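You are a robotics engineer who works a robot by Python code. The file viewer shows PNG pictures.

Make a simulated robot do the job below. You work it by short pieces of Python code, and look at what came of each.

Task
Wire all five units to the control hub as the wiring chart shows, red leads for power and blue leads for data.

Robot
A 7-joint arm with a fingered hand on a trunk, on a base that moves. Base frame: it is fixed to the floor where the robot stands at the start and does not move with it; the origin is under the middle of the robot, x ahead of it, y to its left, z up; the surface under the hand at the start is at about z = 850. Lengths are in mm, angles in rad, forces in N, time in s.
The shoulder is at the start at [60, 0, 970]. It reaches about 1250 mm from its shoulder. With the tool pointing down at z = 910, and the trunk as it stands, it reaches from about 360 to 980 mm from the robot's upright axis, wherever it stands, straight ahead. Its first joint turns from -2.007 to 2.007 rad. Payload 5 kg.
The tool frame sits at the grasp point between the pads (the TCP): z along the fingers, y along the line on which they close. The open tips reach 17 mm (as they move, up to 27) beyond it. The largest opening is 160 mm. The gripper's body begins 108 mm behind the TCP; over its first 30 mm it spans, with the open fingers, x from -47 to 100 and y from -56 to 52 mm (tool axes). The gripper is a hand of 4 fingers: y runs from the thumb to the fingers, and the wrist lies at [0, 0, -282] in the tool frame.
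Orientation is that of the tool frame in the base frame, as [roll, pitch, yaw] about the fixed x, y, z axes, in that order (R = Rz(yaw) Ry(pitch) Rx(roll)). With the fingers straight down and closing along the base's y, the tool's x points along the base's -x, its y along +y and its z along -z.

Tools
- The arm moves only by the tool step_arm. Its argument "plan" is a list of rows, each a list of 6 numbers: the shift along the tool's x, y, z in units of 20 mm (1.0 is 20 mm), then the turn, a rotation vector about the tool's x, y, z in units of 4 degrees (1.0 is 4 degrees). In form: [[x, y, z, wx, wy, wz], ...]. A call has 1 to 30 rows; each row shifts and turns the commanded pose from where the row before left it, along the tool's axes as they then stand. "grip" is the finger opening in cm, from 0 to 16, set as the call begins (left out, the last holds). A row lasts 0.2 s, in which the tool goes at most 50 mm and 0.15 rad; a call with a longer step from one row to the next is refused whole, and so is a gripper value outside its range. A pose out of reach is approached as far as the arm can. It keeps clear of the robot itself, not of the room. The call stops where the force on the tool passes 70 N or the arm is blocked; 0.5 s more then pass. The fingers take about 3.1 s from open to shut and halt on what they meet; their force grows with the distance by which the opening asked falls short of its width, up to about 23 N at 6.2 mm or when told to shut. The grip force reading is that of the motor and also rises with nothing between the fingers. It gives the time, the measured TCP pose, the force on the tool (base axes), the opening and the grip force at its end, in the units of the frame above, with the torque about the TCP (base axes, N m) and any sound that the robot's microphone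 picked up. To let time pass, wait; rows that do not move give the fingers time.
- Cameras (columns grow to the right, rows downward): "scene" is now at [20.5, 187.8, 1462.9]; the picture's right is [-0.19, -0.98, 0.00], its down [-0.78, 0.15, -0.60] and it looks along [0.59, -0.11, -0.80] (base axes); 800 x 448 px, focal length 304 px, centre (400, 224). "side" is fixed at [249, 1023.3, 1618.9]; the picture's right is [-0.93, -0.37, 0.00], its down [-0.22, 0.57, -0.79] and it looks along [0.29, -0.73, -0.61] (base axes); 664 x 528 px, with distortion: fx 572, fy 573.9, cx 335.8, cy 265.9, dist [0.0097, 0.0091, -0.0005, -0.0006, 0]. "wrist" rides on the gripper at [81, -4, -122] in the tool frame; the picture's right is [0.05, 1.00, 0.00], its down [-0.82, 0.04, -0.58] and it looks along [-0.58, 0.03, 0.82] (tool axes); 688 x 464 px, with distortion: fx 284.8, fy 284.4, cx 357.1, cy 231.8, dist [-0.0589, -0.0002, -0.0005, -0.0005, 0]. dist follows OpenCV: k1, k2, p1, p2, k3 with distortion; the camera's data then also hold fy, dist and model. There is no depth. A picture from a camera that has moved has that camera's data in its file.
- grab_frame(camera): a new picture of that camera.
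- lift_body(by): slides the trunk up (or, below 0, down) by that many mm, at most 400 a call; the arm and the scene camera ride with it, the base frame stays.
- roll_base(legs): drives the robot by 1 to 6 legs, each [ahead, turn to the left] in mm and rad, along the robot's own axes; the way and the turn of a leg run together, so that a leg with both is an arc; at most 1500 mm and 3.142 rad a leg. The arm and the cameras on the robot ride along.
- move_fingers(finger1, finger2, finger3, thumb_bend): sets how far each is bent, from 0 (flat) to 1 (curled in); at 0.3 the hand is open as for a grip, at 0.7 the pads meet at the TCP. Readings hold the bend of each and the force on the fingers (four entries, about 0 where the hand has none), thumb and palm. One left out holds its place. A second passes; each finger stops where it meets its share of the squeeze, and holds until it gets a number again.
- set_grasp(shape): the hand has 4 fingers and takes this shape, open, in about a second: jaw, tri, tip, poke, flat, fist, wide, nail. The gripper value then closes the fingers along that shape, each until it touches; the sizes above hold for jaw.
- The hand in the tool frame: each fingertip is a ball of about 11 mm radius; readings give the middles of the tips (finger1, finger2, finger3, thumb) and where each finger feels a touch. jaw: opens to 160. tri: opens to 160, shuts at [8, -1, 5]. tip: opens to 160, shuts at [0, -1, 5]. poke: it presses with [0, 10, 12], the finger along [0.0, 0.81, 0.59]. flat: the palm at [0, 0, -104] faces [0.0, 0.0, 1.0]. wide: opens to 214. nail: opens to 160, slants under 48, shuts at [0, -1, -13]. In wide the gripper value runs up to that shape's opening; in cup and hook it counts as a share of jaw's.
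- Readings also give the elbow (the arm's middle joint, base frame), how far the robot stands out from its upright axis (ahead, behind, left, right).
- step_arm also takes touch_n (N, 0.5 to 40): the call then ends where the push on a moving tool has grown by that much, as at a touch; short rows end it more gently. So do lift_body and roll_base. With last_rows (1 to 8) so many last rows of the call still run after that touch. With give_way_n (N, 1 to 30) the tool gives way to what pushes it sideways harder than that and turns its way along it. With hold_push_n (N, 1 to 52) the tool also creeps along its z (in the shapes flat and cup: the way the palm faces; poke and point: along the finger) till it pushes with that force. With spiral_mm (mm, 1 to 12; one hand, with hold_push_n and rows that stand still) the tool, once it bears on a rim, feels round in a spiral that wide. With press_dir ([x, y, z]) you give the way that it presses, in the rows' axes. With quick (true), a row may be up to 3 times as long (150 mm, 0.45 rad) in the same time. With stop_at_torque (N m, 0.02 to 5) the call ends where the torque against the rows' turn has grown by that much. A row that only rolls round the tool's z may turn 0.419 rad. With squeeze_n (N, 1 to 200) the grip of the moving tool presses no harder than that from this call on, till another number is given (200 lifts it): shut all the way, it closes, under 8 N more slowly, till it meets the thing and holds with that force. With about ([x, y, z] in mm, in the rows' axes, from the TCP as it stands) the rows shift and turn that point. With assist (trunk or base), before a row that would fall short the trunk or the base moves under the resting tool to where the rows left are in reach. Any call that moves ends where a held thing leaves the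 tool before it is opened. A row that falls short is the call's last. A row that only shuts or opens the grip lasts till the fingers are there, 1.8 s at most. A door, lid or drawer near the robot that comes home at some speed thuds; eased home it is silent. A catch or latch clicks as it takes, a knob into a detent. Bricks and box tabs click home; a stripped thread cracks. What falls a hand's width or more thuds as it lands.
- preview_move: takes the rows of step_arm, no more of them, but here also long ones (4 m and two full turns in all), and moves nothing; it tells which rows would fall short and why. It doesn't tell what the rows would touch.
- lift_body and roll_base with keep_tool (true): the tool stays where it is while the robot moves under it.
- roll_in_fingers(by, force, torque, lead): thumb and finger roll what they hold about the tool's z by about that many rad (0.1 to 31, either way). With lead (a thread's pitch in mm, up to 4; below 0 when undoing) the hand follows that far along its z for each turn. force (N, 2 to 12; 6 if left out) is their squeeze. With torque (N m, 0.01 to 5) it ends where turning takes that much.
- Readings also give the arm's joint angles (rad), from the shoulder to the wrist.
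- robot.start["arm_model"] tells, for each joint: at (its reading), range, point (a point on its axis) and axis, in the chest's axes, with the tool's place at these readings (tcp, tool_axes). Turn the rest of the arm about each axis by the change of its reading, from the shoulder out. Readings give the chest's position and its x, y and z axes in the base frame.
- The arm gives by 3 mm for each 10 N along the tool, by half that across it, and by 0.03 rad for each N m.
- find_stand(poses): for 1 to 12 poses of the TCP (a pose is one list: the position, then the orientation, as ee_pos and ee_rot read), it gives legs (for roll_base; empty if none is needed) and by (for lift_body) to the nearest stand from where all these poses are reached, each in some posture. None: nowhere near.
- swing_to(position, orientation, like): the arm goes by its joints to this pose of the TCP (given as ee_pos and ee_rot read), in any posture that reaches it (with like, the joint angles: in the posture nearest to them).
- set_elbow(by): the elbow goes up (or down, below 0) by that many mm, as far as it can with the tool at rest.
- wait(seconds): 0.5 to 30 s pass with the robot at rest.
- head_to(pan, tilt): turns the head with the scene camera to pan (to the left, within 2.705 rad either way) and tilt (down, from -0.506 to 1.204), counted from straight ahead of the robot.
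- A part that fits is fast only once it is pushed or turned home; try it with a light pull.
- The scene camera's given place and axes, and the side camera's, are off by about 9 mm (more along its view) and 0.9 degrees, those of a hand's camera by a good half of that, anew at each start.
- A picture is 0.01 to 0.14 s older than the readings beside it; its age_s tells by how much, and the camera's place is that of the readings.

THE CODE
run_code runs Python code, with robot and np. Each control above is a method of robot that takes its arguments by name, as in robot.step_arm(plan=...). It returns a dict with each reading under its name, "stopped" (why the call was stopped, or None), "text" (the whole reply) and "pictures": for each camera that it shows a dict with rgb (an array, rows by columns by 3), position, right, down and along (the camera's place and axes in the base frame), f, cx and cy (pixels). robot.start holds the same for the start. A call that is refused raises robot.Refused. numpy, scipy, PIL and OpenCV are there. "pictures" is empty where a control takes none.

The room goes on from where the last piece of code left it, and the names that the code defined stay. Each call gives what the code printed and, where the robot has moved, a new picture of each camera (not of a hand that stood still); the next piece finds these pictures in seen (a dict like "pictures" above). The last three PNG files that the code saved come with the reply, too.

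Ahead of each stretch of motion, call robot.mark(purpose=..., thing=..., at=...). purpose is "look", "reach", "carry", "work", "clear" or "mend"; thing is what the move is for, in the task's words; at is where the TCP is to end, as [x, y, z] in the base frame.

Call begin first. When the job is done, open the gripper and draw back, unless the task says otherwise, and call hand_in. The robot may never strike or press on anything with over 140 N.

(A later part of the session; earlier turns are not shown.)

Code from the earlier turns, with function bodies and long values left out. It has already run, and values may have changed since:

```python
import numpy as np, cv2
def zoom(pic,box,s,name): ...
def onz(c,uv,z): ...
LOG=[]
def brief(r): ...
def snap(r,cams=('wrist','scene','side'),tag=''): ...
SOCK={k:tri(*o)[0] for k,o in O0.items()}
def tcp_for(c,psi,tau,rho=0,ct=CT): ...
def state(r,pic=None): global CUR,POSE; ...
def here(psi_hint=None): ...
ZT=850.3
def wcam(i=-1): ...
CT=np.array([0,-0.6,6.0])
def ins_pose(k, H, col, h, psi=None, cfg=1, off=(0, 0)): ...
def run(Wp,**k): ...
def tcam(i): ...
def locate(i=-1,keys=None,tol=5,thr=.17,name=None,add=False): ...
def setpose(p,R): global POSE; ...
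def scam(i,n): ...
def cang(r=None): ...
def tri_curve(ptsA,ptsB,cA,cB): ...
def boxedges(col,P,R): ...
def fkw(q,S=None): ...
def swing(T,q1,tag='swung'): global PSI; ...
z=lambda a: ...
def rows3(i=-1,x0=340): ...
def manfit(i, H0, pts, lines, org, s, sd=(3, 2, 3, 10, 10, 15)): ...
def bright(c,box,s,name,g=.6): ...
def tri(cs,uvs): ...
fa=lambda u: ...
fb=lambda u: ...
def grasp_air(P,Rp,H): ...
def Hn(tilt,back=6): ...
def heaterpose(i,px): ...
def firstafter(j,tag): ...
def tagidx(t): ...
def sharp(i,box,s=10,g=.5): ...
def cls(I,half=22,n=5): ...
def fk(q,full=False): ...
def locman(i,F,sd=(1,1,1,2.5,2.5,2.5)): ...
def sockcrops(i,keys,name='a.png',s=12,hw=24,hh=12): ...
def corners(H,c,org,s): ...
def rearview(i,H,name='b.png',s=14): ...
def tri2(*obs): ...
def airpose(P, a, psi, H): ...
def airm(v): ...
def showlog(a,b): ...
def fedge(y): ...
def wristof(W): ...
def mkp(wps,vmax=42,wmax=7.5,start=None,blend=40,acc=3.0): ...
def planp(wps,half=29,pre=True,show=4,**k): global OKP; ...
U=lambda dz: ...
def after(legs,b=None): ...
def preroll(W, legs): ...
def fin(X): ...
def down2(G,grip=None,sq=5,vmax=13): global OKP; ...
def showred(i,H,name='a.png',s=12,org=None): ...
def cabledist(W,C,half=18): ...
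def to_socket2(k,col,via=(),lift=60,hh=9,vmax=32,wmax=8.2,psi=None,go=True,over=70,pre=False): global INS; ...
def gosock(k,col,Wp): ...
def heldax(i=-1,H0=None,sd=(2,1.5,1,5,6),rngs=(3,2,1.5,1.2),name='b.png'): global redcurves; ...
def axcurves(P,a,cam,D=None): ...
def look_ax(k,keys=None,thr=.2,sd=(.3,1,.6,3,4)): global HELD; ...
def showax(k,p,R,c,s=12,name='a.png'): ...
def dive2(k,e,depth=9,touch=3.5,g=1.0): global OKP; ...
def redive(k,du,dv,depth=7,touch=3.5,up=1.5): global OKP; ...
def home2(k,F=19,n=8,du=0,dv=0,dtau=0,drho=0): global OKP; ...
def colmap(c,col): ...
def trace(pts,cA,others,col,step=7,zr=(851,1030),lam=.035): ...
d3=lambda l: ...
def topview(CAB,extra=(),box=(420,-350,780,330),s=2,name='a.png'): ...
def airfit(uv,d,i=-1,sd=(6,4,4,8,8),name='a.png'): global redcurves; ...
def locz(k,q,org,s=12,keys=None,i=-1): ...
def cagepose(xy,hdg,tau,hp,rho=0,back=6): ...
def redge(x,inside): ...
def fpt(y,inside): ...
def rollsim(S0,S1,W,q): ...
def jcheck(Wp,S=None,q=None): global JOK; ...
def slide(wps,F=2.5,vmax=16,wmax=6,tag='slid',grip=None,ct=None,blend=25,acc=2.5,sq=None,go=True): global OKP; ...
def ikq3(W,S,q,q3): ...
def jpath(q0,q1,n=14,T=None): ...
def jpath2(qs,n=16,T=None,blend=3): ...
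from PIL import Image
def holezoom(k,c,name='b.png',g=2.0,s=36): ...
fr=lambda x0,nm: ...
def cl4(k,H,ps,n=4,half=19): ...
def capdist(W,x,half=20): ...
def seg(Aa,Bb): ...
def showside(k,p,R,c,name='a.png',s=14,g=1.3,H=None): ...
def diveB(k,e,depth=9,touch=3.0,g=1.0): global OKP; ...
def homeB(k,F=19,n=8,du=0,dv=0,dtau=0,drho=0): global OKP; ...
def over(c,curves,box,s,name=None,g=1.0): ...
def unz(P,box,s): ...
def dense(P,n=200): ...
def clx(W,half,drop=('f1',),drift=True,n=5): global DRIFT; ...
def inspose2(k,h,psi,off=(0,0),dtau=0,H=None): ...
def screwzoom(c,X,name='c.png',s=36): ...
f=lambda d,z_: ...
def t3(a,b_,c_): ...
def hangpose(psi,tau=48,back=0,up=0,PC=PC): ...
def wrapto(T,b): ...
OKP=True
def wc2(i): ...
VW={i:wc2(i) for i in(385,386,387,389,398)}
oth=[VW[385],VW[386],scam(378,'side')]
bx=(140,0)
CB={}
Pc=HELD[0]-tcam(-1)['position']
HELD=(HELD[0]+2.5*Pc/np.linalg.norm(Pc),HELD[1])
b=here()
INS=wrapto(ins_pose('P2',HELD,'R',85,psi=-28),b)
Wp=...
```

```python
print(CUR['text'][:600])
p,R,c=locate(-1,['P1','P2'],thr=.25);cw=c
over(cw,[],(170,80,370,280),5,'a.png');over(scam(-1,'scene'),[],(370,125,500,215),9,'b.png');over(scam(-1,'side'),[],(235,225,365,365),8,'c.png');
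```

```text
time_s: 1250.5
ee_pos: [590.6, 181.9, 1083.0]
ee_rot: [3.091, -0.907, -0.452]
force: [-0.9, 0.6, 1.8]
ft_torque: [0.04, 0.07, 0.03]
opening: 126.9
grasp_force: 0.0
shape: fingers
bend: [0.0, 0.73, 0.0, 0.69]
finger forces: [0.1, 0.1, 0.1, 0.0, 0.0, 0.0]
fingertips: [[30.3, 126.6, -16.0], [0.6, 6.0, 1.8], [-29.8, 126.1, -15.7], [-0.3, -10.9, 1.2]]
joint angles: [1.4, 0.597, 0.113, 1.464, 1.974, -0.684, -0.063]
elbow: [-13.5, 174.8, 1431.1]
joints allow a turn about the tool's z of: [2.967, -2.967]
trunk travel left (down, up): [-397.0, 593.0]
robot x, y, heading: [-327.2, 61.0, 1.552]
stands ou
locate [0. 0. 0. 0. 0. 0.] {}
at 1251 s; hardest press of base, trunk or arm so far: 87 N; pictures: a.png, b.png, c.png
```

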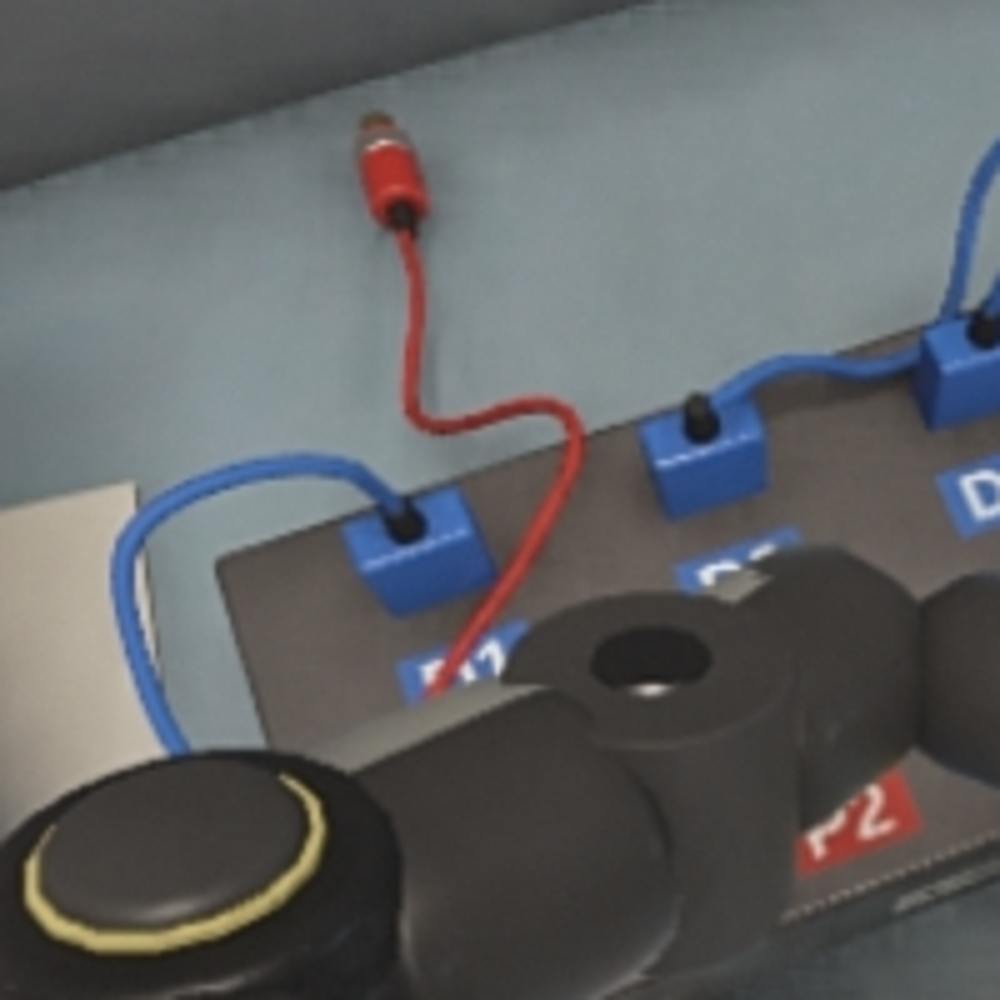

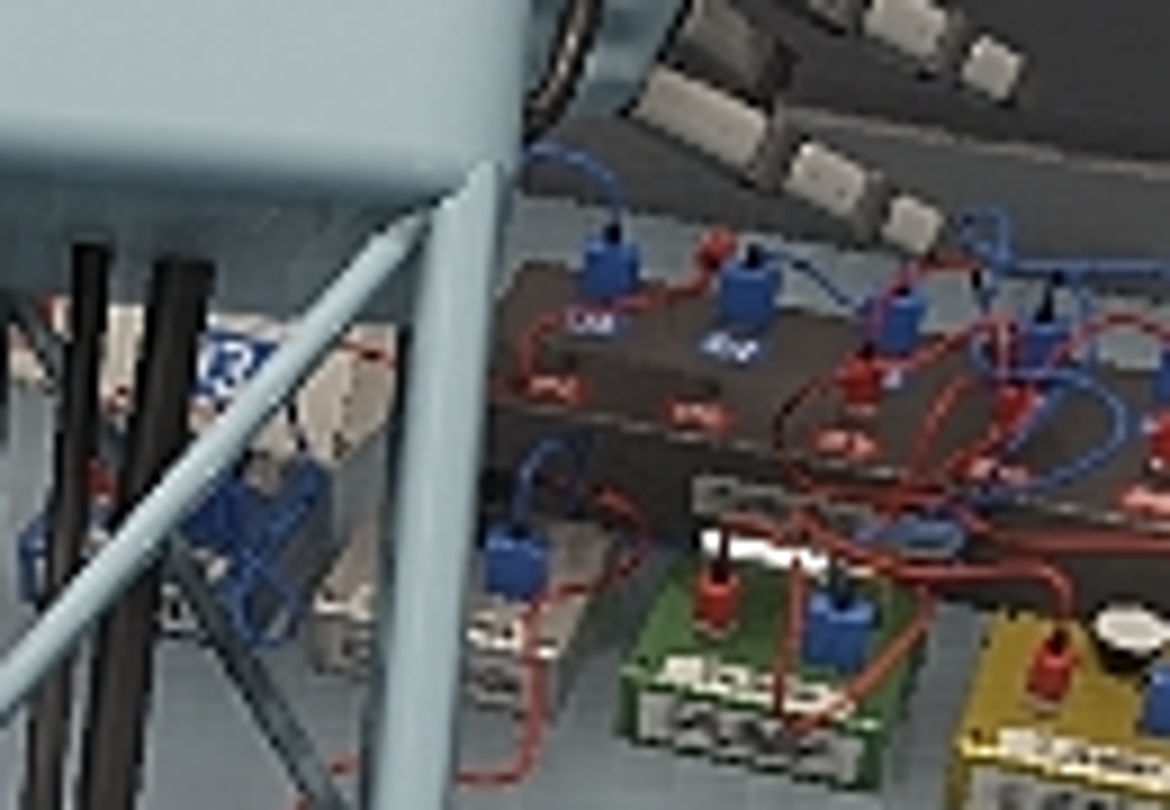

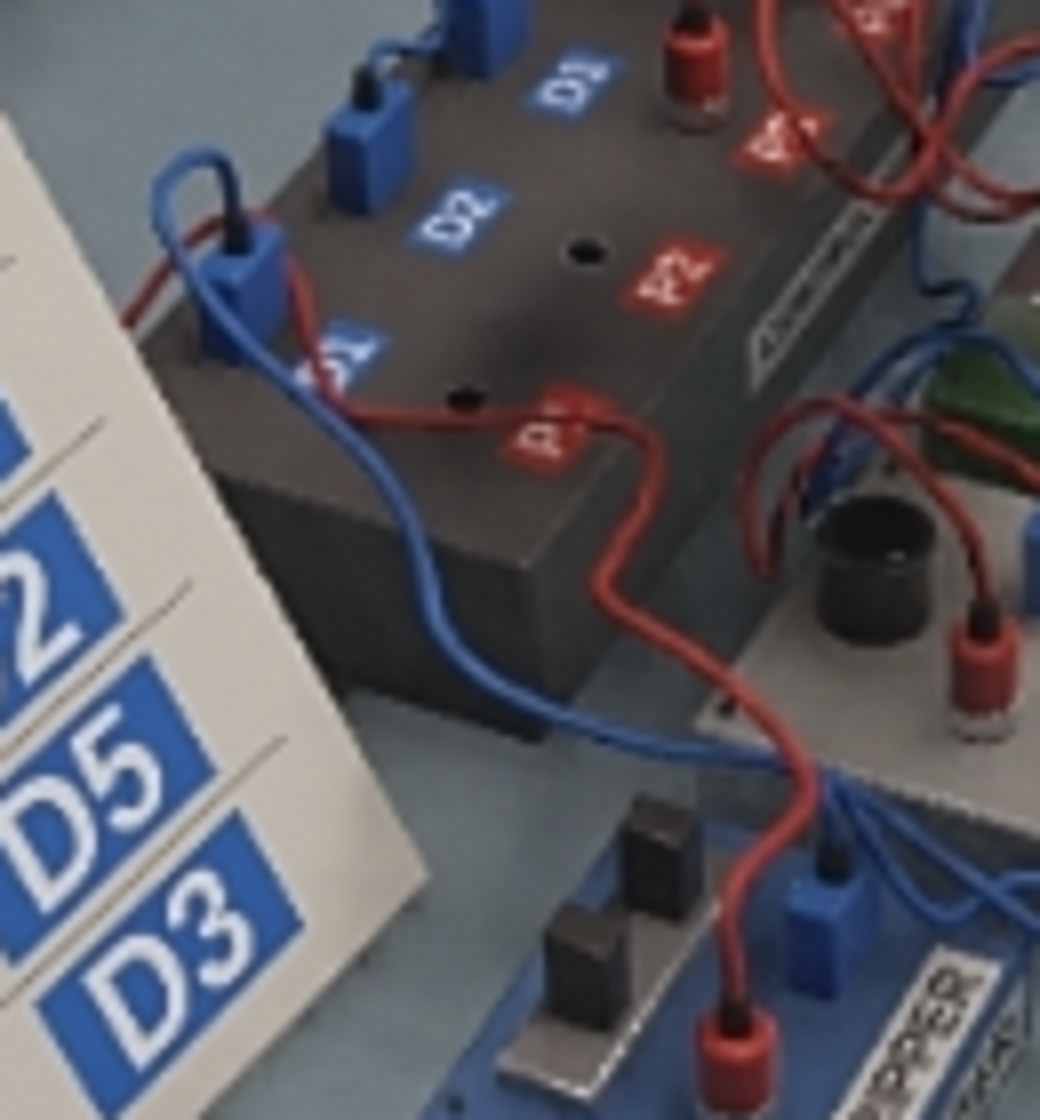

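```python
cs,cn=scam(-1,'side'),scam(-1,'scene')
wp_=unz([(403,225),(415,290),(412,360),(412,410),(440,428),(490,415),(530,403),(565,410),(578,440),(570,480),(530,550),(490,615),(450,670),(432,695)],(170,80),5)
sp_=unz([(125,322),(160,275),(195,232),(230,215),(262,215),(290,260),(305,300),(320,360),(345,410),(400,418),(480,420),(560,415),(625,422),(655,450),(645,510),(610,560),(602,595),(650,635),(730,690),(790,750),(810,795),(780,835),(745,870),(733,930),(738,1000)],(235,225),8)
np_=unz([(715,250),(695,285),(640,300),(570,315),(530,335),(525,365),(505,390),(450,385),(395,355),(340,345)],(370,125),9)
print('plug',onz(cw,unz((390,175),(170,80),5),ZT+8),onz(cw,wp_[0],ZT+8))
print('wrist/side');X1=tri_curve(wp_[3:],sp_[:10],cw,cs)
print('side/scene');X2=tri_curve(sp_[4:20],np_,cs,cn)
print([ (k,SOCK[k].round()) for k in('D1','D2','P1','P2')])
```

```text
plug [866.88 208.94 858.3 ] [848.67 211.32 858.3 ]
wrist/side
[251.9 161.5] [747. 226. 923.] 11.2
[257.5 165.1] [756. 223. 899.] 5.0
[267.5 162.5] [762. 211. 887.] 3.0
[275.5 160.1] [767. 200. 876.] 1.6
[282.5 161.5] [742. 194. 910.] 0.0
[285.1 167.5] [728. 195. 917.] 0.2
[283.5 175.5] [719. 200. 918.] 0.1
[275.5 189.5] [705. 215. 920.] 0.2
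[267.5 202.5] [695. 229. 919.] 0.1
[259.5 213.5] [686. 241. 919.] 0.1
[255.9 218.5] [682. 247. 920.] 0.2
side/scene
[267.25 251.38] [725. 194. 918.] 0.4
[270.75 257.  ] [710. 208. 917.] 0.1
[272.62 262.  ] [700. 220. 916.] 0.3
[274.5 269.5] [687. 239. 915.] 0.3
[277.62 275.75] [673. 253. 913.] 0.1
[284.5  276.75] [657. 256. 918.] 0.0
[294.5 277. ] [636. 254. 922.] 0.2
[304.5  276.38] [616. 251. 927.] 0.2
[312.62 277.25] [599. 251. 930.] 0.1
[316.38 280.75] [590. 254. 926.] 0.0
[315.12 288.25] [582. 279. 930.] 0.0
[310.75 294.5 ] [577. 312. 944.] 0.1
[309.75 298.88] [573. 325. 945.] 1.1
[315.75 303.88] [560. 329. 940.] 13.1
[325.75 310.75] [539. 334. 935.] 30.7
[333.25 318.25] [522. 340. 928.] 47.5
[('D1', array([710., 233., 911.])), ('D2', array([707., 167., 911.])), ('P1', array([649., 237., 911.])), ('P2', array([645., 171., 911.]))]
at 1251 s; hardest press of base, trunk or arm so far: 87 N; pictures: none, as the robot has not moved
```

```python
R2c=trace(sp_[3:],cs,[cw,cn],'R',step=4,zr=(895,1000));print(np.round(R2c[::2]).astype(int).tolist())
for i in(299,300,301,283,284,385,403,404):
    if i<len(LOG): print(i,LOG[i]['tag'],end=' ');cang(LOG[i]['r'])
over(VW[398],[],(130,0,430,330),3,'a.png');over(scam(400,'side'),[],(235,225,400,365),7,'b.png');print(LOG[400]['tag']);over(wcam(399),[],(0,0,400,200),3,'c.png');print(LOG[399]['tag'])
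```

```text
score 0.79 of 2 len 456
[[734, 194, 915], [715, 202, 918], [699, 222, 917], [683, 245, 918], [669, 254, 914], [650, 255, 919], [634, 251, 921], [618, 247, 924], [599, 252, 930], [588, 261, 926], [587, 278, 921], [577, 317, 938], [541, 371, 982], [519, 393, 998], [504, 403, 1000], [492, 412, 999], [488, 424, 995], [496, 430, 985], [496, 437, 974], [492, 444, 963]]
299 firm contact [([0.6, -8.2, 0.5], 5.4), ([0.6, 9.8, 0.7], 5.4)] ff [0.0, 20.5, 0.0, 0.1, 20.0, 0.0] F [0.3, -1.1, 0.5] z 717.3 gap 33.8
300 hover P5 contact [([1.2, -7.8, 0.7], 10.1), ([0.4, 9.1, 2.2], 13.8)] ff [0.0, 19.7, 0.0, 0.0, 19.4, 0.0] F [-0.3, -0.2, -0.3] z 972.6 gap 33.2
301 near P5 contact [([1.1, -7.5, 0.5], 9.2), ([0.7, 8.2, 1.5], 11.4)] ff [0.0, 19.8, 0.0, 0.0, 19.4, 0.0] F [-0.8, -0.6, 0.1] z 950.8 gap 33.2
283 firm contact [([1.4, -7.3, 1.5], 15.7), ([0.5, 10.0, 1.7], 10.0)] ff [0.0, 19.1, 0.0, 0.0, 19.4, 0.0] F [-0.4, -0.1, 0.0] z 873.5 gap 33.7
284 hover pP contact [([1.4, -7.3, 0.1], 10.9), ([0.0, 8.9, 1.5], 9.6)] ff [0.2, 18.6, 0.1, 0.1, 19.0, 0.0] F [-0.3, 0.3, -0.3] z 930.6 gap 33.7
385 lifted contact [([1.6, -6.7, -0.4], 13.8), ([-0.6, 10.8, -1.1], 6.6)] ff [0.1, 7.6, 0.0, 0.0, 7.6, 0.0] F [0.3, -0.5, -1.3] z 1053.3 gap 34.2
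403 firm contact [([0.0, -6.7, 1.3], 11.0), ([1.1, 9.7, 2.7], 16.7)] ff [0.1, 20.0, 0.0, 0.0, 19.5, 0.0] F [-0.5, -0.2, -0.4] z 761.8 gap 33.1
404 above P2 contact [None, None] ff [0.1, 0.1, 0.1, 0.0, 0.0, 0.0] F [-0.9, 0.6, 1.8] z 1083.0 gap 16.9
by hanging plug
over R2b
at 1251 s; hardest press of base, trunk or arm so far: 87 N; pictures: a.png, b.png, c.png
```

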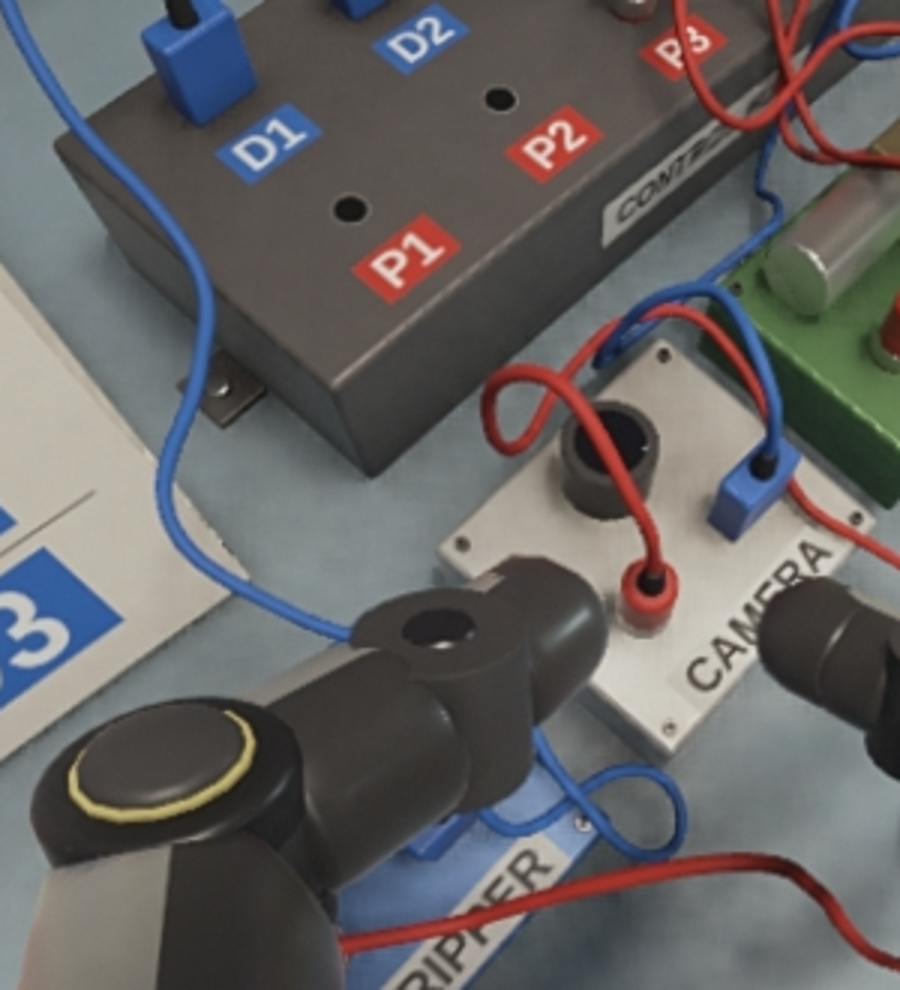

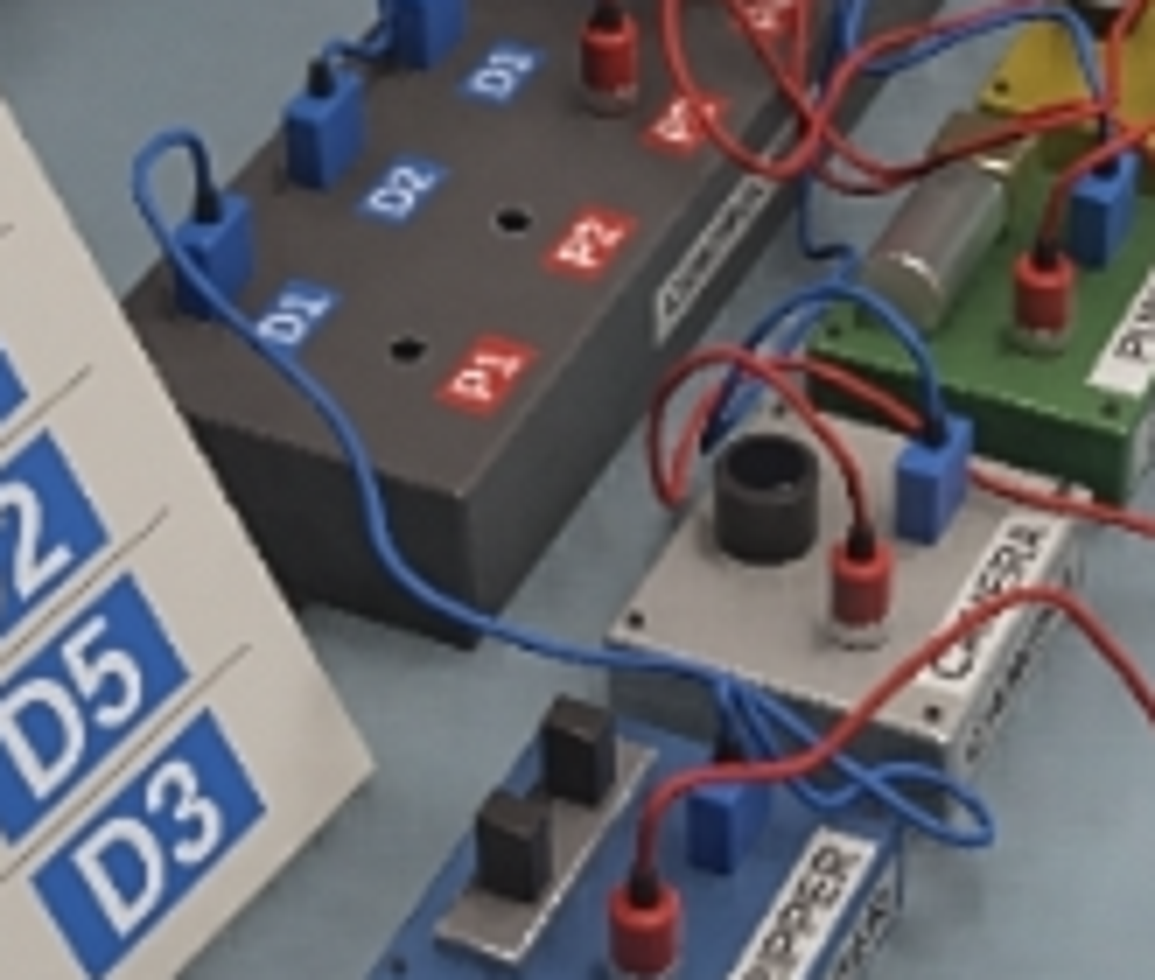

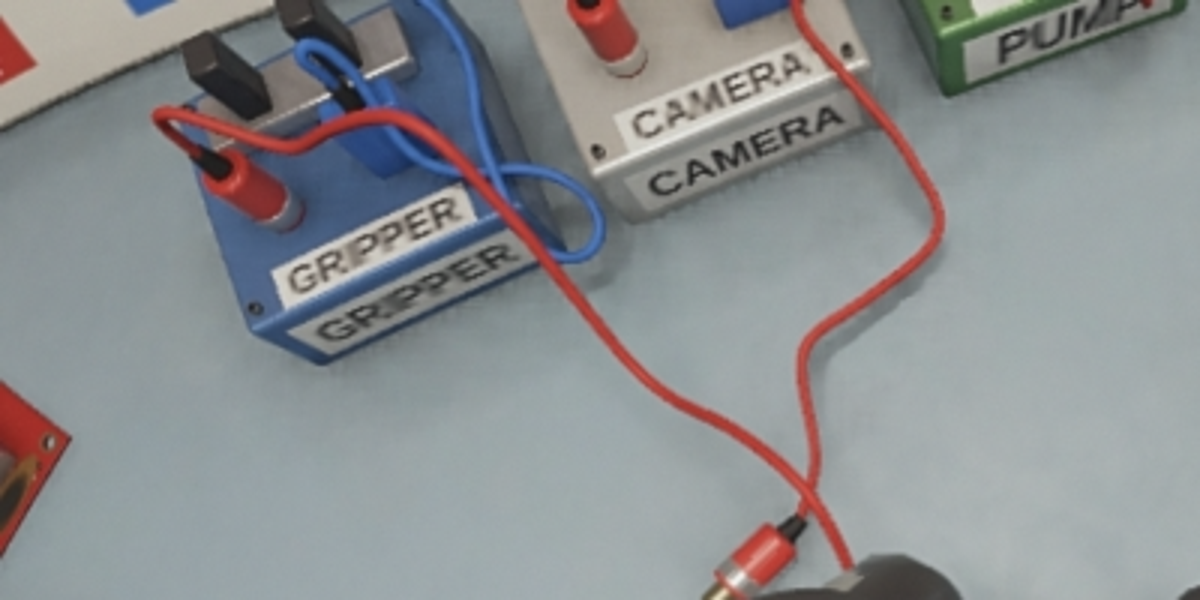

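```python
b=here();print(b)
for psi,tau in((137,25),(137,35),(150,30),(125,30)):
    V=wrapto(tcp_for(np.array([535,345,1030.]),psi,tau,0,CT),b);Wp=mkp([V]);print(psi,tau,clx(Wp[-3:],26,drop=('f1d','f3d'),n=3),clx(V-U(88),26,drop=('f1d','f3d'),n=5));Q=jcheck(np.vstack([Wp,V-U(44),V-U(88)]))
    V2=wrapto(tcp_for(np.array([680,235,1120.]),psi+10,40,0,CT),b);W2=mkp([V,V2],start=V-U(88));jcheck(W2,q=Q[-1]);print('   ',clx(W2,12,drop=('f1d','f3d'),n=3))
```

```text
[ 597.06  179.96 1075.95 -208.07   51.68    1.98]
137 25 [] [(10.4, 'feat g', 'nail'), (14.4, 'feat g', 'thumb'), (22.0, 'feat g', 'f2'), (22.6, 'plug gD', 'f2')]
q1 1.34..1.40 q2 0.61..0.83 q3 0.12..0.32 q4max 1.44 q5 1.98..2.46 |q6|min 0.69 q7 -0.19..-0.08 err 0.000 chest -0.10 end [ 1.34  0.83  0.3   1.18  2.43 -1.07 -0.09] 
q1 1.34..1.41 q2 0.78..0.90 q3 0.29..0.32 q4max 1.18 q5 2.32..2.45 |q6|min 1.07 q7 -0.51..-0.09 err 0.000 chest -0.12 end [ 1.41  0.9   0.29  0.74  2.32 -1.13 -0.51] 
    [(10.4, 'feat g', 'nail'), (14.4, 'feat g', 'thumb'), (15.4, 'feat g', 'f2')]
137 35 [] [(10.2, 'feat g', 'nail'), (14.2, 'feat g', 'thumb'), (22.0, 'feat g', 'f2'), (22.6, 'plug gD', 'f2')]
q1 1.25..1.40 q2 0.61..0.80 q3 0.12..0.25 q4max 1.44 q5 1.98..2.31 |q6|min 0.69 q7 -0.08..0.08 err 0.000 chest -0.10 end [ 1.25  0.8   0.21  1.28  2.26 -1.01  0.08] 
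q1 1.25..1.41 q2 0.75..0.90 q3 0.21..0.30 q4max 1.28 q5 2.26..2.31 |q6|min 1.01 q7 -0.51..0.08 err 0.000 chest -0.12 end [ 1.41  0.9   0.3   0.74  2.31 -1.13 -0.51] 
    [(10.2, 'feat g', 'nail'), (14.2, 'feat g', 'thumb'), (15.4, 'feat g', 'f2')]
150 30 [] [(10.2, 'feat g', 'nail'), (14.3, 'feat g', 'thumb'), (22.8, 'feat g', 'f2'), (25.9, 'plug gD', 'f2')]
q1 1.35..1.40 q2 0.61..0.76 q3 0.12..0.34 q4max 1.44 q5 1.98..2.37 |q6|min 0.69 q7 -0.28..-0.08 err 0.000 chest -0.10 end [ 1.35  0.76  0.3   1.34  2.31 -0.89 -0.18] 
q1 1.35..1.51 q2 0.71..0.82 q3 0.30..0.38 q4max 1.34 q5 2.31..2.36 |q6|min 0.89 q7 -0.68..-0.18 err 0.000 chest -0.04 end [ 1.51  0.82  0.38  0.91  2.34 -0.95 -0.68] 
    [(10.2, 'feat g', 'nail'), (14.3, 'feat g', 'thumb'), (15.8, 'feat g', 'f2')]
125 30 [] [(10.3, 'feat g', 'nail'), (14.3, 'feat g', 'thumb'), (19.8, 'plug gD', 'f2'), (21.4, 'feat g', 'f2')]
q1 1.25..1.40 q2 0.61..0.87 q3 0.12..0.24 q4max 1.44 q5 1.98..2.42 |q6|min 0.69 q7 -0.08..0.13 err 0.000 chest -0.10 end [ 1.25  0.87  0.22  1.11  2.39 -1.18  0.13] 
q1 1.25..1.33 q2 0.83..1.04 q3 0.22..0.24 q4max 1.11 q5 2.32..2.41 |q6|min 1.18 q7 -0.42..0.13 err 0.000 chest -0.20 end [ 1.33  1.04  0.22  0.45  2.32 -1.35 -0.42] 
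    [(10.2, 'feat g', 'nail'), (14.3, 'feat g', 'thumb'), (15.0, 'feat g', 'f2')]
at 1251 s; hardest press of base, trunk or arm so far: 87 N; pictures: none, as the robot has not moved
```

```python
b=here();V=wrapto(tcp_for(np.array([538,340,1022.]),140,30,0,CT),b)
Wp=planp([V+[12,-40,30,3,6,0],V],half=26,vmax=32);jcheck(Wp);assert OKP and JOK
robot.mark(purpose='mend',thing='red lead',at=(V[:3]-[0,0,80]).round().tolist())
r=run(Wp,grip=3.0,squeeze_n=200,tag='over arch');zoom(LOG[-1]['wrist'],(200,100,500,400),3,'a.png');zoom(LOG[-1]['side'],(235,225,400,385),6,'b.png')
```

```text
clear: feat g/nail 90.2@9, feat g/thumb 94.3@9, chart/thumb 94.6@2, chart/nail 96.2@3
9 rows; every row is in reach
q1 1.32..1.40 q2 0.61..0.75 q3 0.12..0.29 q4max 1.44 q5 1.98..2.38 |q6|min 0.69 q7 -0.16..-0.08 err 0.000 chest -0.10 end [ 1.32  0.75  0.29  1.18  2.38 -1.11 -0.14] 
t 1253.7 stop None pos [ 534.   342.  1027.5] psi/tau/roll [139.8  30.2  -0.2] F [ 0.8 -1.  -0.2] open 30.6 gf 0.0
  bend [0.02, 0.63, 0.01, 0.62] ff [0.0, 0.0, 0.1, 0.0, 0.0, 0.0] tips [0.0, 24.7, 5.5] [-0.2, -28.4, 4.0] q [ 1.33  0.74  0.3   1.19  2.38 -1.11 -0.13]
  miss [ 1.53  1.14  0.8  -0.19  0.1  -0.25] []
at 1254 s; hardest press of base, trunk or arm so far: 87 N; pictures: scene, wrist, side, a.png, b.png
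```

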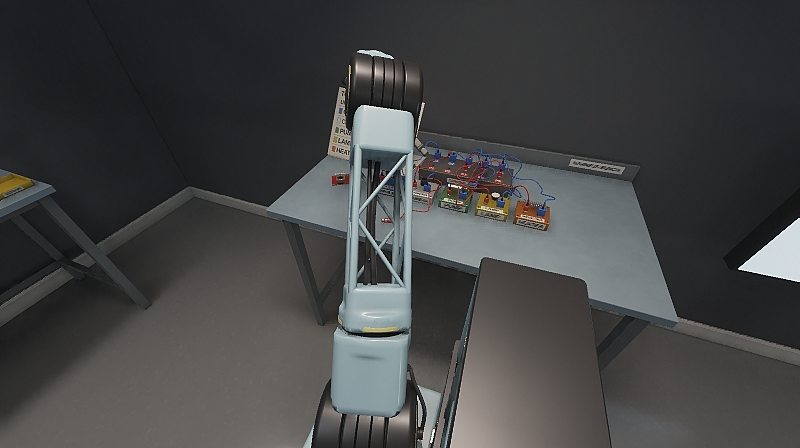

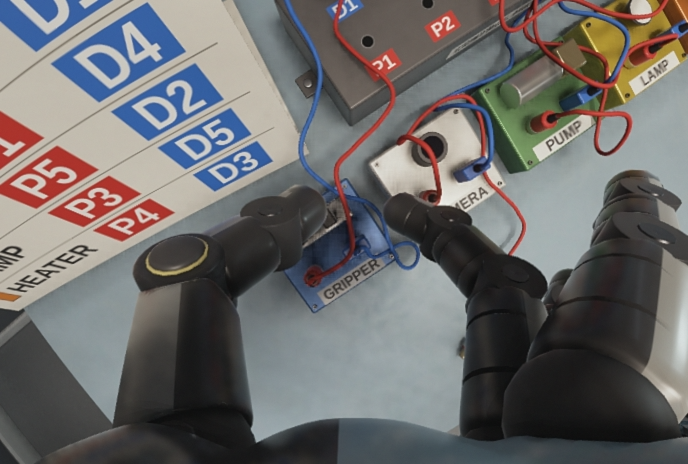

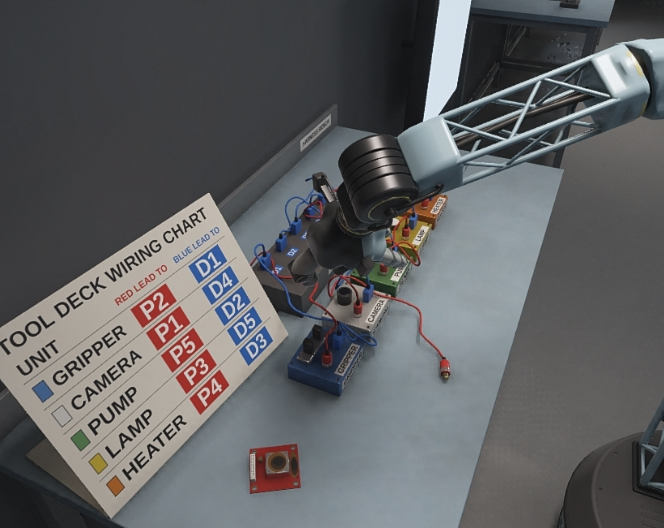

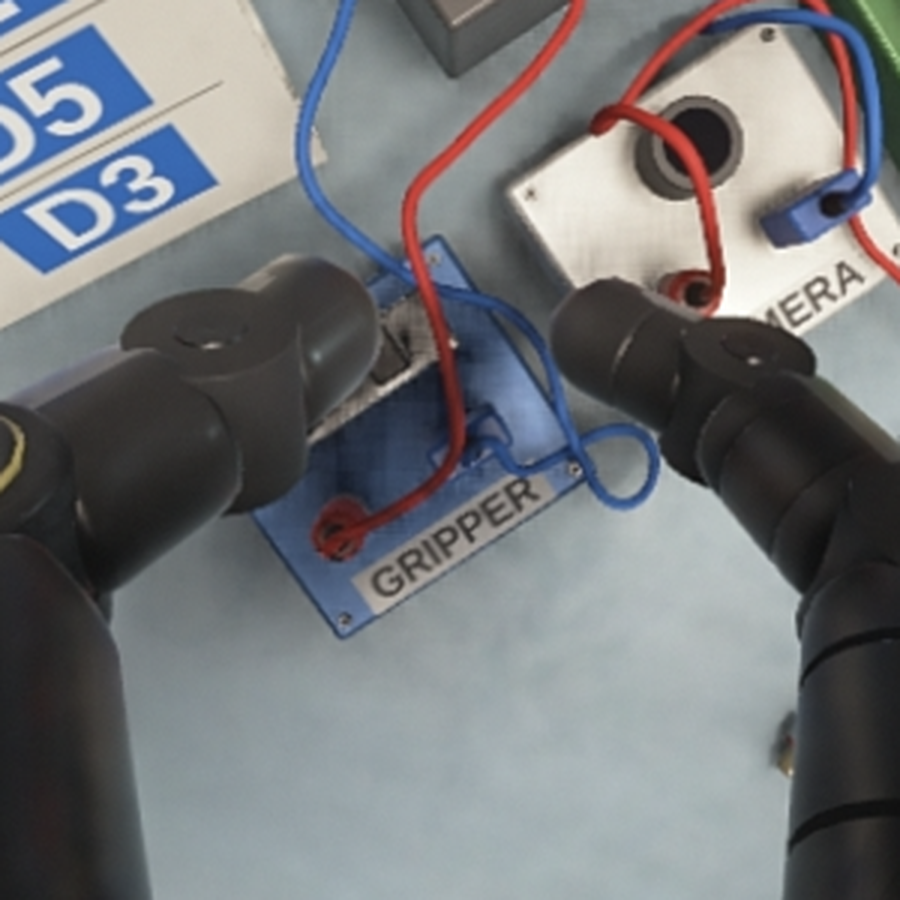

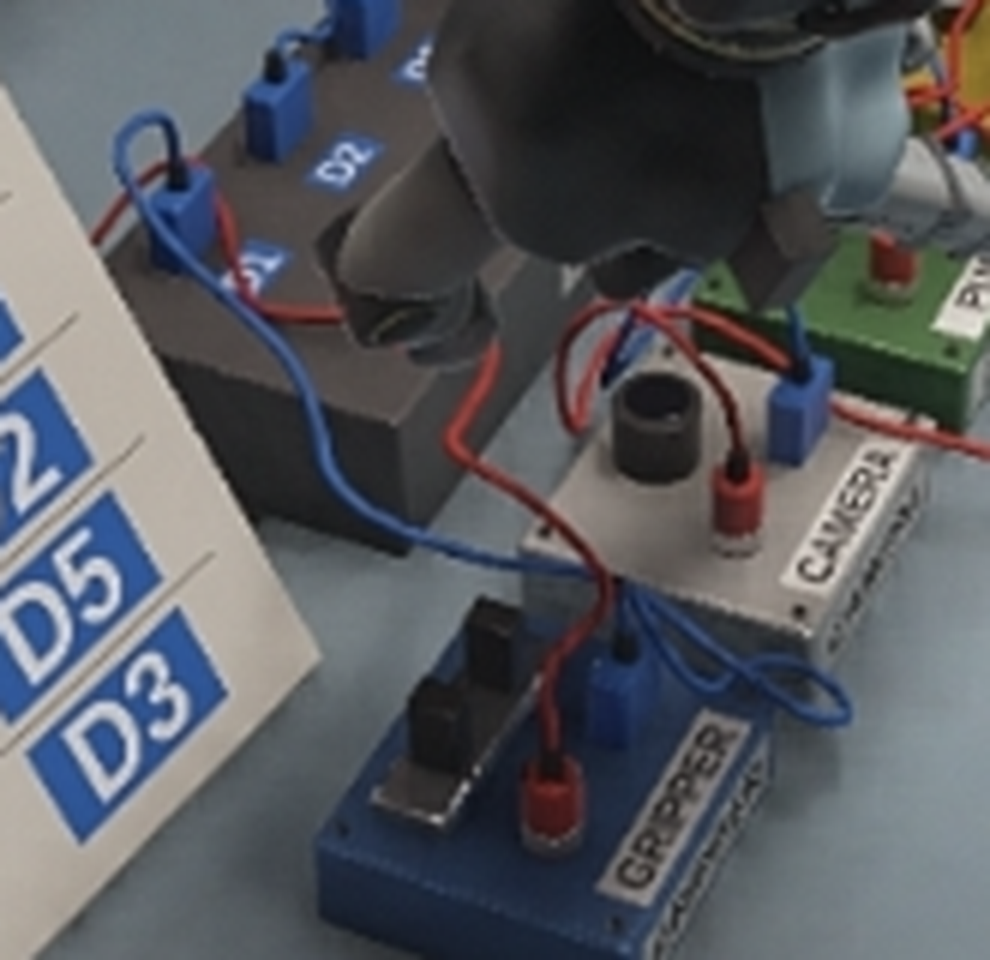

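```python
p,R,c=locate(-1,['P1','P2'],thr=.25);cw=c;setpose(p,R);cs=scam(-1,'side');cs0=scam(-2,'side')
wr=unz([(350,532),(390,517),(430,495),(455,455),(455,410),(445,350),(428,290),(412,240),(412,200),(440,163),(490,115),(540,65),(578,10)],(200,100),3)
X=tri_curve(wr,sp_[12:],cw,cs0);RA=np.array([x for x in X if x is not None])
wb_=unz([(348,5),(325,70),(305,130),(310,190),(345,228),(390,265),(440,290),(490,305),(530,335),(555,390),(575,440)],(200,100),3)
sb_=unz([(270,335),(305,385),(320,445),(335,485),(375,515),(430,545),(500,563),(570,570),(620,585),(670,620),(720,660),(780,700)],(235,225),6)
X=tri_curve(wb_,sb_,cw,cs);BA=np.array([x for x in X if x is not None])
wc_=unz([(715,300),(717,250),(700,180),(665,130),(620,110),(600,125),(630,95),(670,45),(720,8)],(200,100),3)
sc2=unz([(738,455),(730,410),(700,355),(660,315),(620,302),(580,320),(562,370),(572,430),(590,385),(620,335)],(235,225),6)
X=tri_curve(wc_,sc2,cw,cs);CA=np.array([x for x in X if x is not None])
```

```text
locate [ 3.05 -0.08 -0.11  0.23  2.55  1.55] {'P1': (np.float64(0.06), [0.0, -0.0])}
[316.17 276.83] [511. 398. 941.] 0.1
[329.5  271.83] [512. 380. 974.] 0.0
[342.83 264.5 ] [507. 372. 956.] 0.1
[351.17 251.17] [510. 362. 941.] 0.0
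[351.17 236.17] [520. 354. 945.] 0.0
[347.83 216.17] [532. 348. 862.] 0.0
[342.17 196.17] [550. 340. 948.] 0.2
[336.83 179.5 ] [563. 335. 951.] 0.0
[336.83 166.17] [571. 329. 949.] 0.2
[346.17 153.83] [575. 317. 946.] 0.0
[362.83 137.83] [572. 304. 975.] 0.0
[379.5  121.17] [579. 281. 949.] 0.0
[392.17 102.83] [588. 258. 930.] 0.9
[315.5  101.17] [627. 309. 930.] 0.0
[307.83 122.83] [616. 325. 932.] 0.2
[301.17 142.83] [606. 340. 935.] 0.2
[302.83 162.83] [592. 349. 935.] 0.4
[314.5 175.5] [579. 348. 929.] 0.5
[329.5  187.83] [564. 344. 922.] 0.2
[346.17 196.17] [549. 337. 916.] 0.4
[362.83 201.17] [536. 327. 909.] 0.2
[376.17 211.17] [521. 323. 904.] 0.3
[384.5 229.5] [501. 327. 899.] 0.1
[391.17 246.17] [483. 331. 893.] 0.2
[437.83 199.5 ] [501. 279. 944.] 0.6
[438.5  182.83] [514. 275. 960.] 0.1
[432.83 159.5 ] [531. 271. 967.] 0.1
[421.17 142.83] [546. 263. 942.] 0.0
[406.17 136.17] [560. 258. 905.] 0.0
[399.5  141.17] [558. 275. 939.] 0.1
[409.5  131.17] [559. 264. 941.] 0.0
[422.83 114.5 ] [564. 245. 934.] 0.0
[439.5  102.17] [568. 208. 892.] 0.0
at 1254 s; hardest press of base, trunk or arm so far: 87 N; pictures: none, as the robot has not moved
```

```python
CA=np.array([[500,275,925],[501,277,944],[514,275,958],[531,272,964],[548,272,955],[558,275,935],[562,270,915],[564,245,925],[560,215,930],[540,200,925]],float)
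b=here()
for psi,tau,rho,X in((145,30,0,(538,346,947)),(150,30,-6,(538,346,947)),(140,25,-5,(540,345,947)),(145,20,-5,(545,342,948))):
    T=wrapto(tcp_for(np.array(X,float),psi,tau,rho,np.array([0,-1,-12.])),b)
    print(np.round(T,1),clx(T,21,drop=('f1d','f3d'),n=4));print('   blue',{n:v[0] for n,v in cabledist(T,BA,21).items()},'cP',{n:v[0] for n,v in cabledist(T,CA,21).items()})
```

```text
[ 542.3  341.7  936.6 -215.    30.     0. ] [(0.7, 'feat g', 'nail'), (3.7, 'feat g', 'thumb'), (14.1, 'feat g', 'f2'), (24.5, 'plug gD', 'f2')]
   blue {'f2': 9, 'nail': 5, 'thumb': 5} cP {'f2': 23}
[ 543.2  343.1  936.6 -210.    30.    -6. ] [(2.4, 'feat g', 'nail'), (6.0, 'feat g', 'thumb'), (11.8, 'feat g', 'f2'), (23.2, 'unit c', 'f3')]
   blue {'f2': 6, 'nail': 10, 'thumb': 9} cP {'f2': 20, 'f1': 21}
[ 543.9  341.7  936.1 -220.    25.    -5. ] [(3.7, 'feat g', 'nail'), (5.0, 'feat g', 'thumb'), (11.5, 'feat g', 'f2'), (22.5, 'plug gD', 'f2')]
   blue {'f2': 6, 'nail': 4, 'thumb': 4} cP {'f2': 23, 'f1': 25}
[ 548.4  339.6  936.7 -215.    20.    -5. ] [(5.0, 'feat g', 'nail'), (6.0, 'feat g', 'thumb'), (13.6, 'feat g', 'f2'), (21.9, 'plug cD', 'f1')]
   blue {'f2': 7, 'nail': 5, 'thumb': 3} cP {'f2': 18, 'f1': 21}
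at 1254 s; hardest press of base, trunk or arm so far: 87 N; pictures: none, as the robot has not moved
```

```python
T=wrapto(tcp_for(np.array([540.5,345,947.5]),144,27,-5,np.array([0,-1,-12.])),b);print(T)
Wp=mkp([T+[-4,2,35,0,0,0],T],vmax=14,blend=10,acc=2);Wp=np.vstack([Wp,Wp[-1]]);jcheck(Wp);OKP=JOK
r=run(Wp,grip=2.0,tag='astride cable');print(r.get('touch'));zoom(LOG[-1]['wrist'],(250,130,470,350),4,'a.png');zoom(LOG[-1]['side'],(270,270,390,385),8,'b.png')
```

```text
[ 544.87  341.75  936.76 -216.     27.     -5.  ]
q1 1.32..1.39 q2 0.74..0.78 q3 0.30..0.33 q4max 1.31 q5 2.37..2.39 |q6|min 0.87 q7 -0.13..-0.11 err 0.000 chest -0.13 end [ 1.38  0.78  0.31  1.31  2.37 -0.87 -0.11] 
t 1256.0 stop None pos [544.3 344.4 936.2] psi/tau/roll [144.2  27.   -4.9] F [0.4 0.7 0. ] open 18.3 gf 0.0
  bend [0.02, 0.65, 0.01, 0.66] ff [0.0, 0.0, 0.2, 0.1, 0.0, 0.0] tips [-0.3, 19.4, 5.1] [0.1, -21.5, 5.1] q [ 1.39  0.78  0.32  1.31  2.36 -0.87 -0.1 ]
  miss [ 0.44  3.87 -0.31 -0.   -0.09 -0.03] []
None
at 1256 s; hardest press of base, trunk or arm so far: 87 N; pictures: scene, wrist, side, a.png, b.png
```

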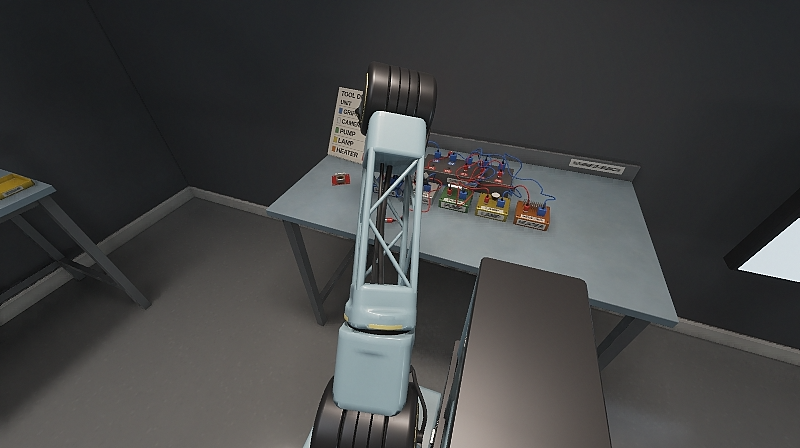

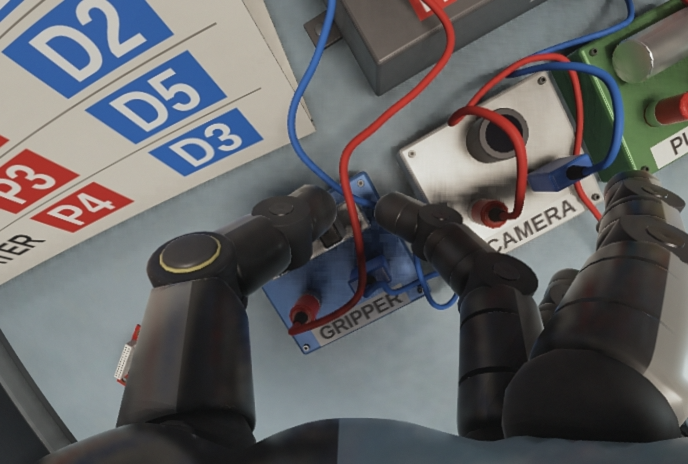

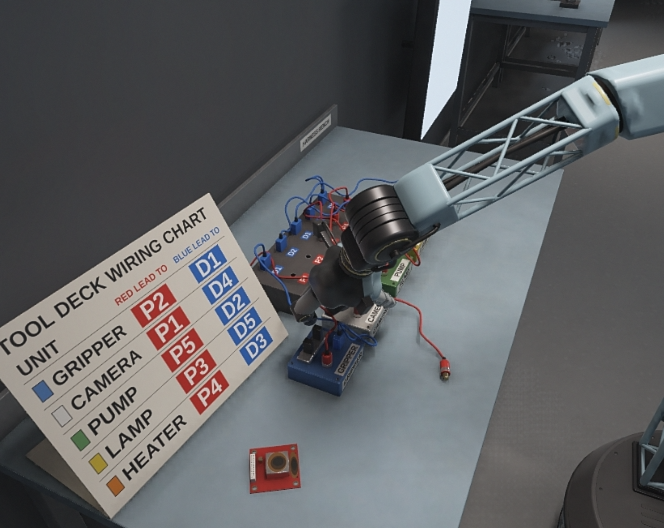

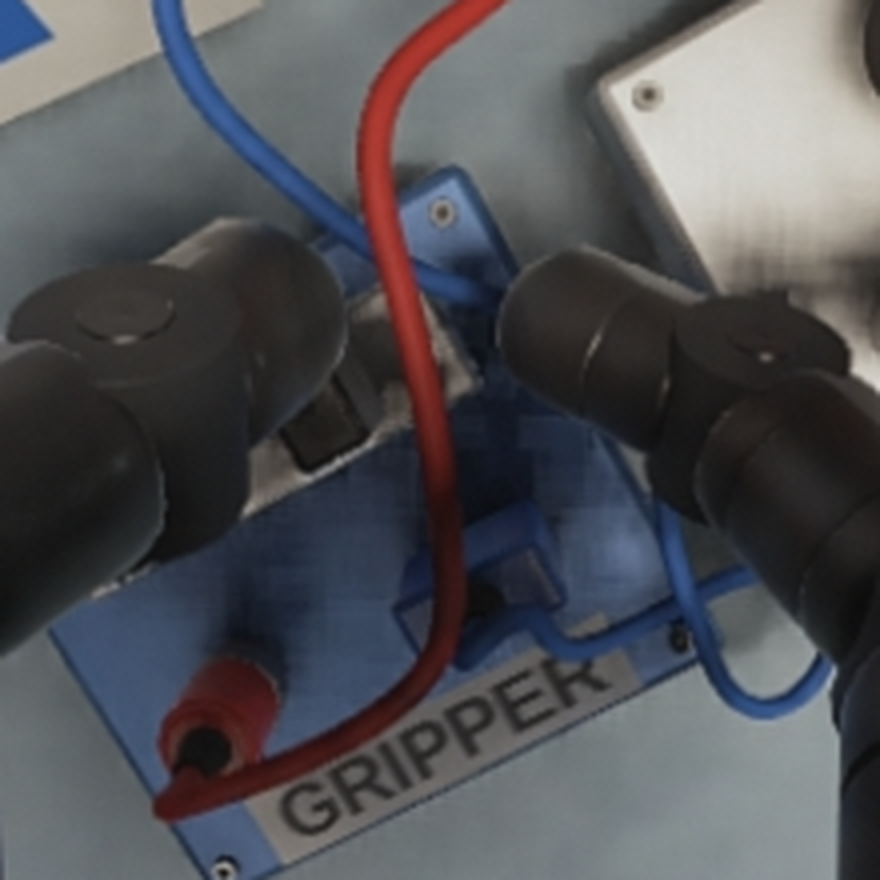

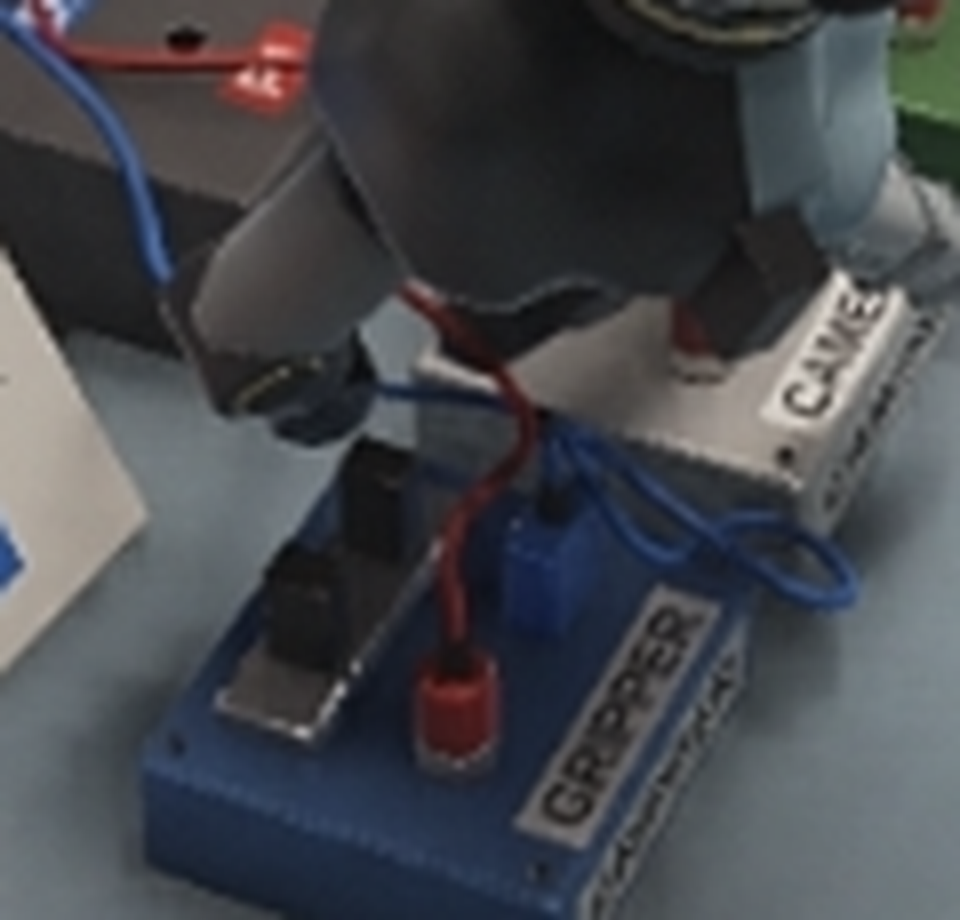

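```python
r=state(robot.move_fingers(finger1=0,finger2=.725,finger3=0,thumb_bend=.705));brief(r);print(r.get('touch'));snap(r,cams=('wrist',),tag='ring');zoom(LOG[-1]['wrist'],(250,130,470,350),4,'a.png')
```

```text
t 1256.8 stop None pos [544.2 344.4 936.5] psi/tau/roll [144.2  27.   -4.9] F [-0.08 -0.06  0.11] open 127.9 gf 0.1
  bend [0.01, 0.71, 0.0, 0.7] ff [0.1, 0.0, 0.0, 0.0, 0.1, 0.0] tips [-0.6, 7.6, 3.9] [0.6, -13.3, 5.8] q [ 1.39  0.78  0.32  1.31  2.36 -0.87 -0.1 ]
None
at 1257 s; hardest press of base, trunk or arm so far: 87 N; pictures: scene, wrist, side, a.png
```

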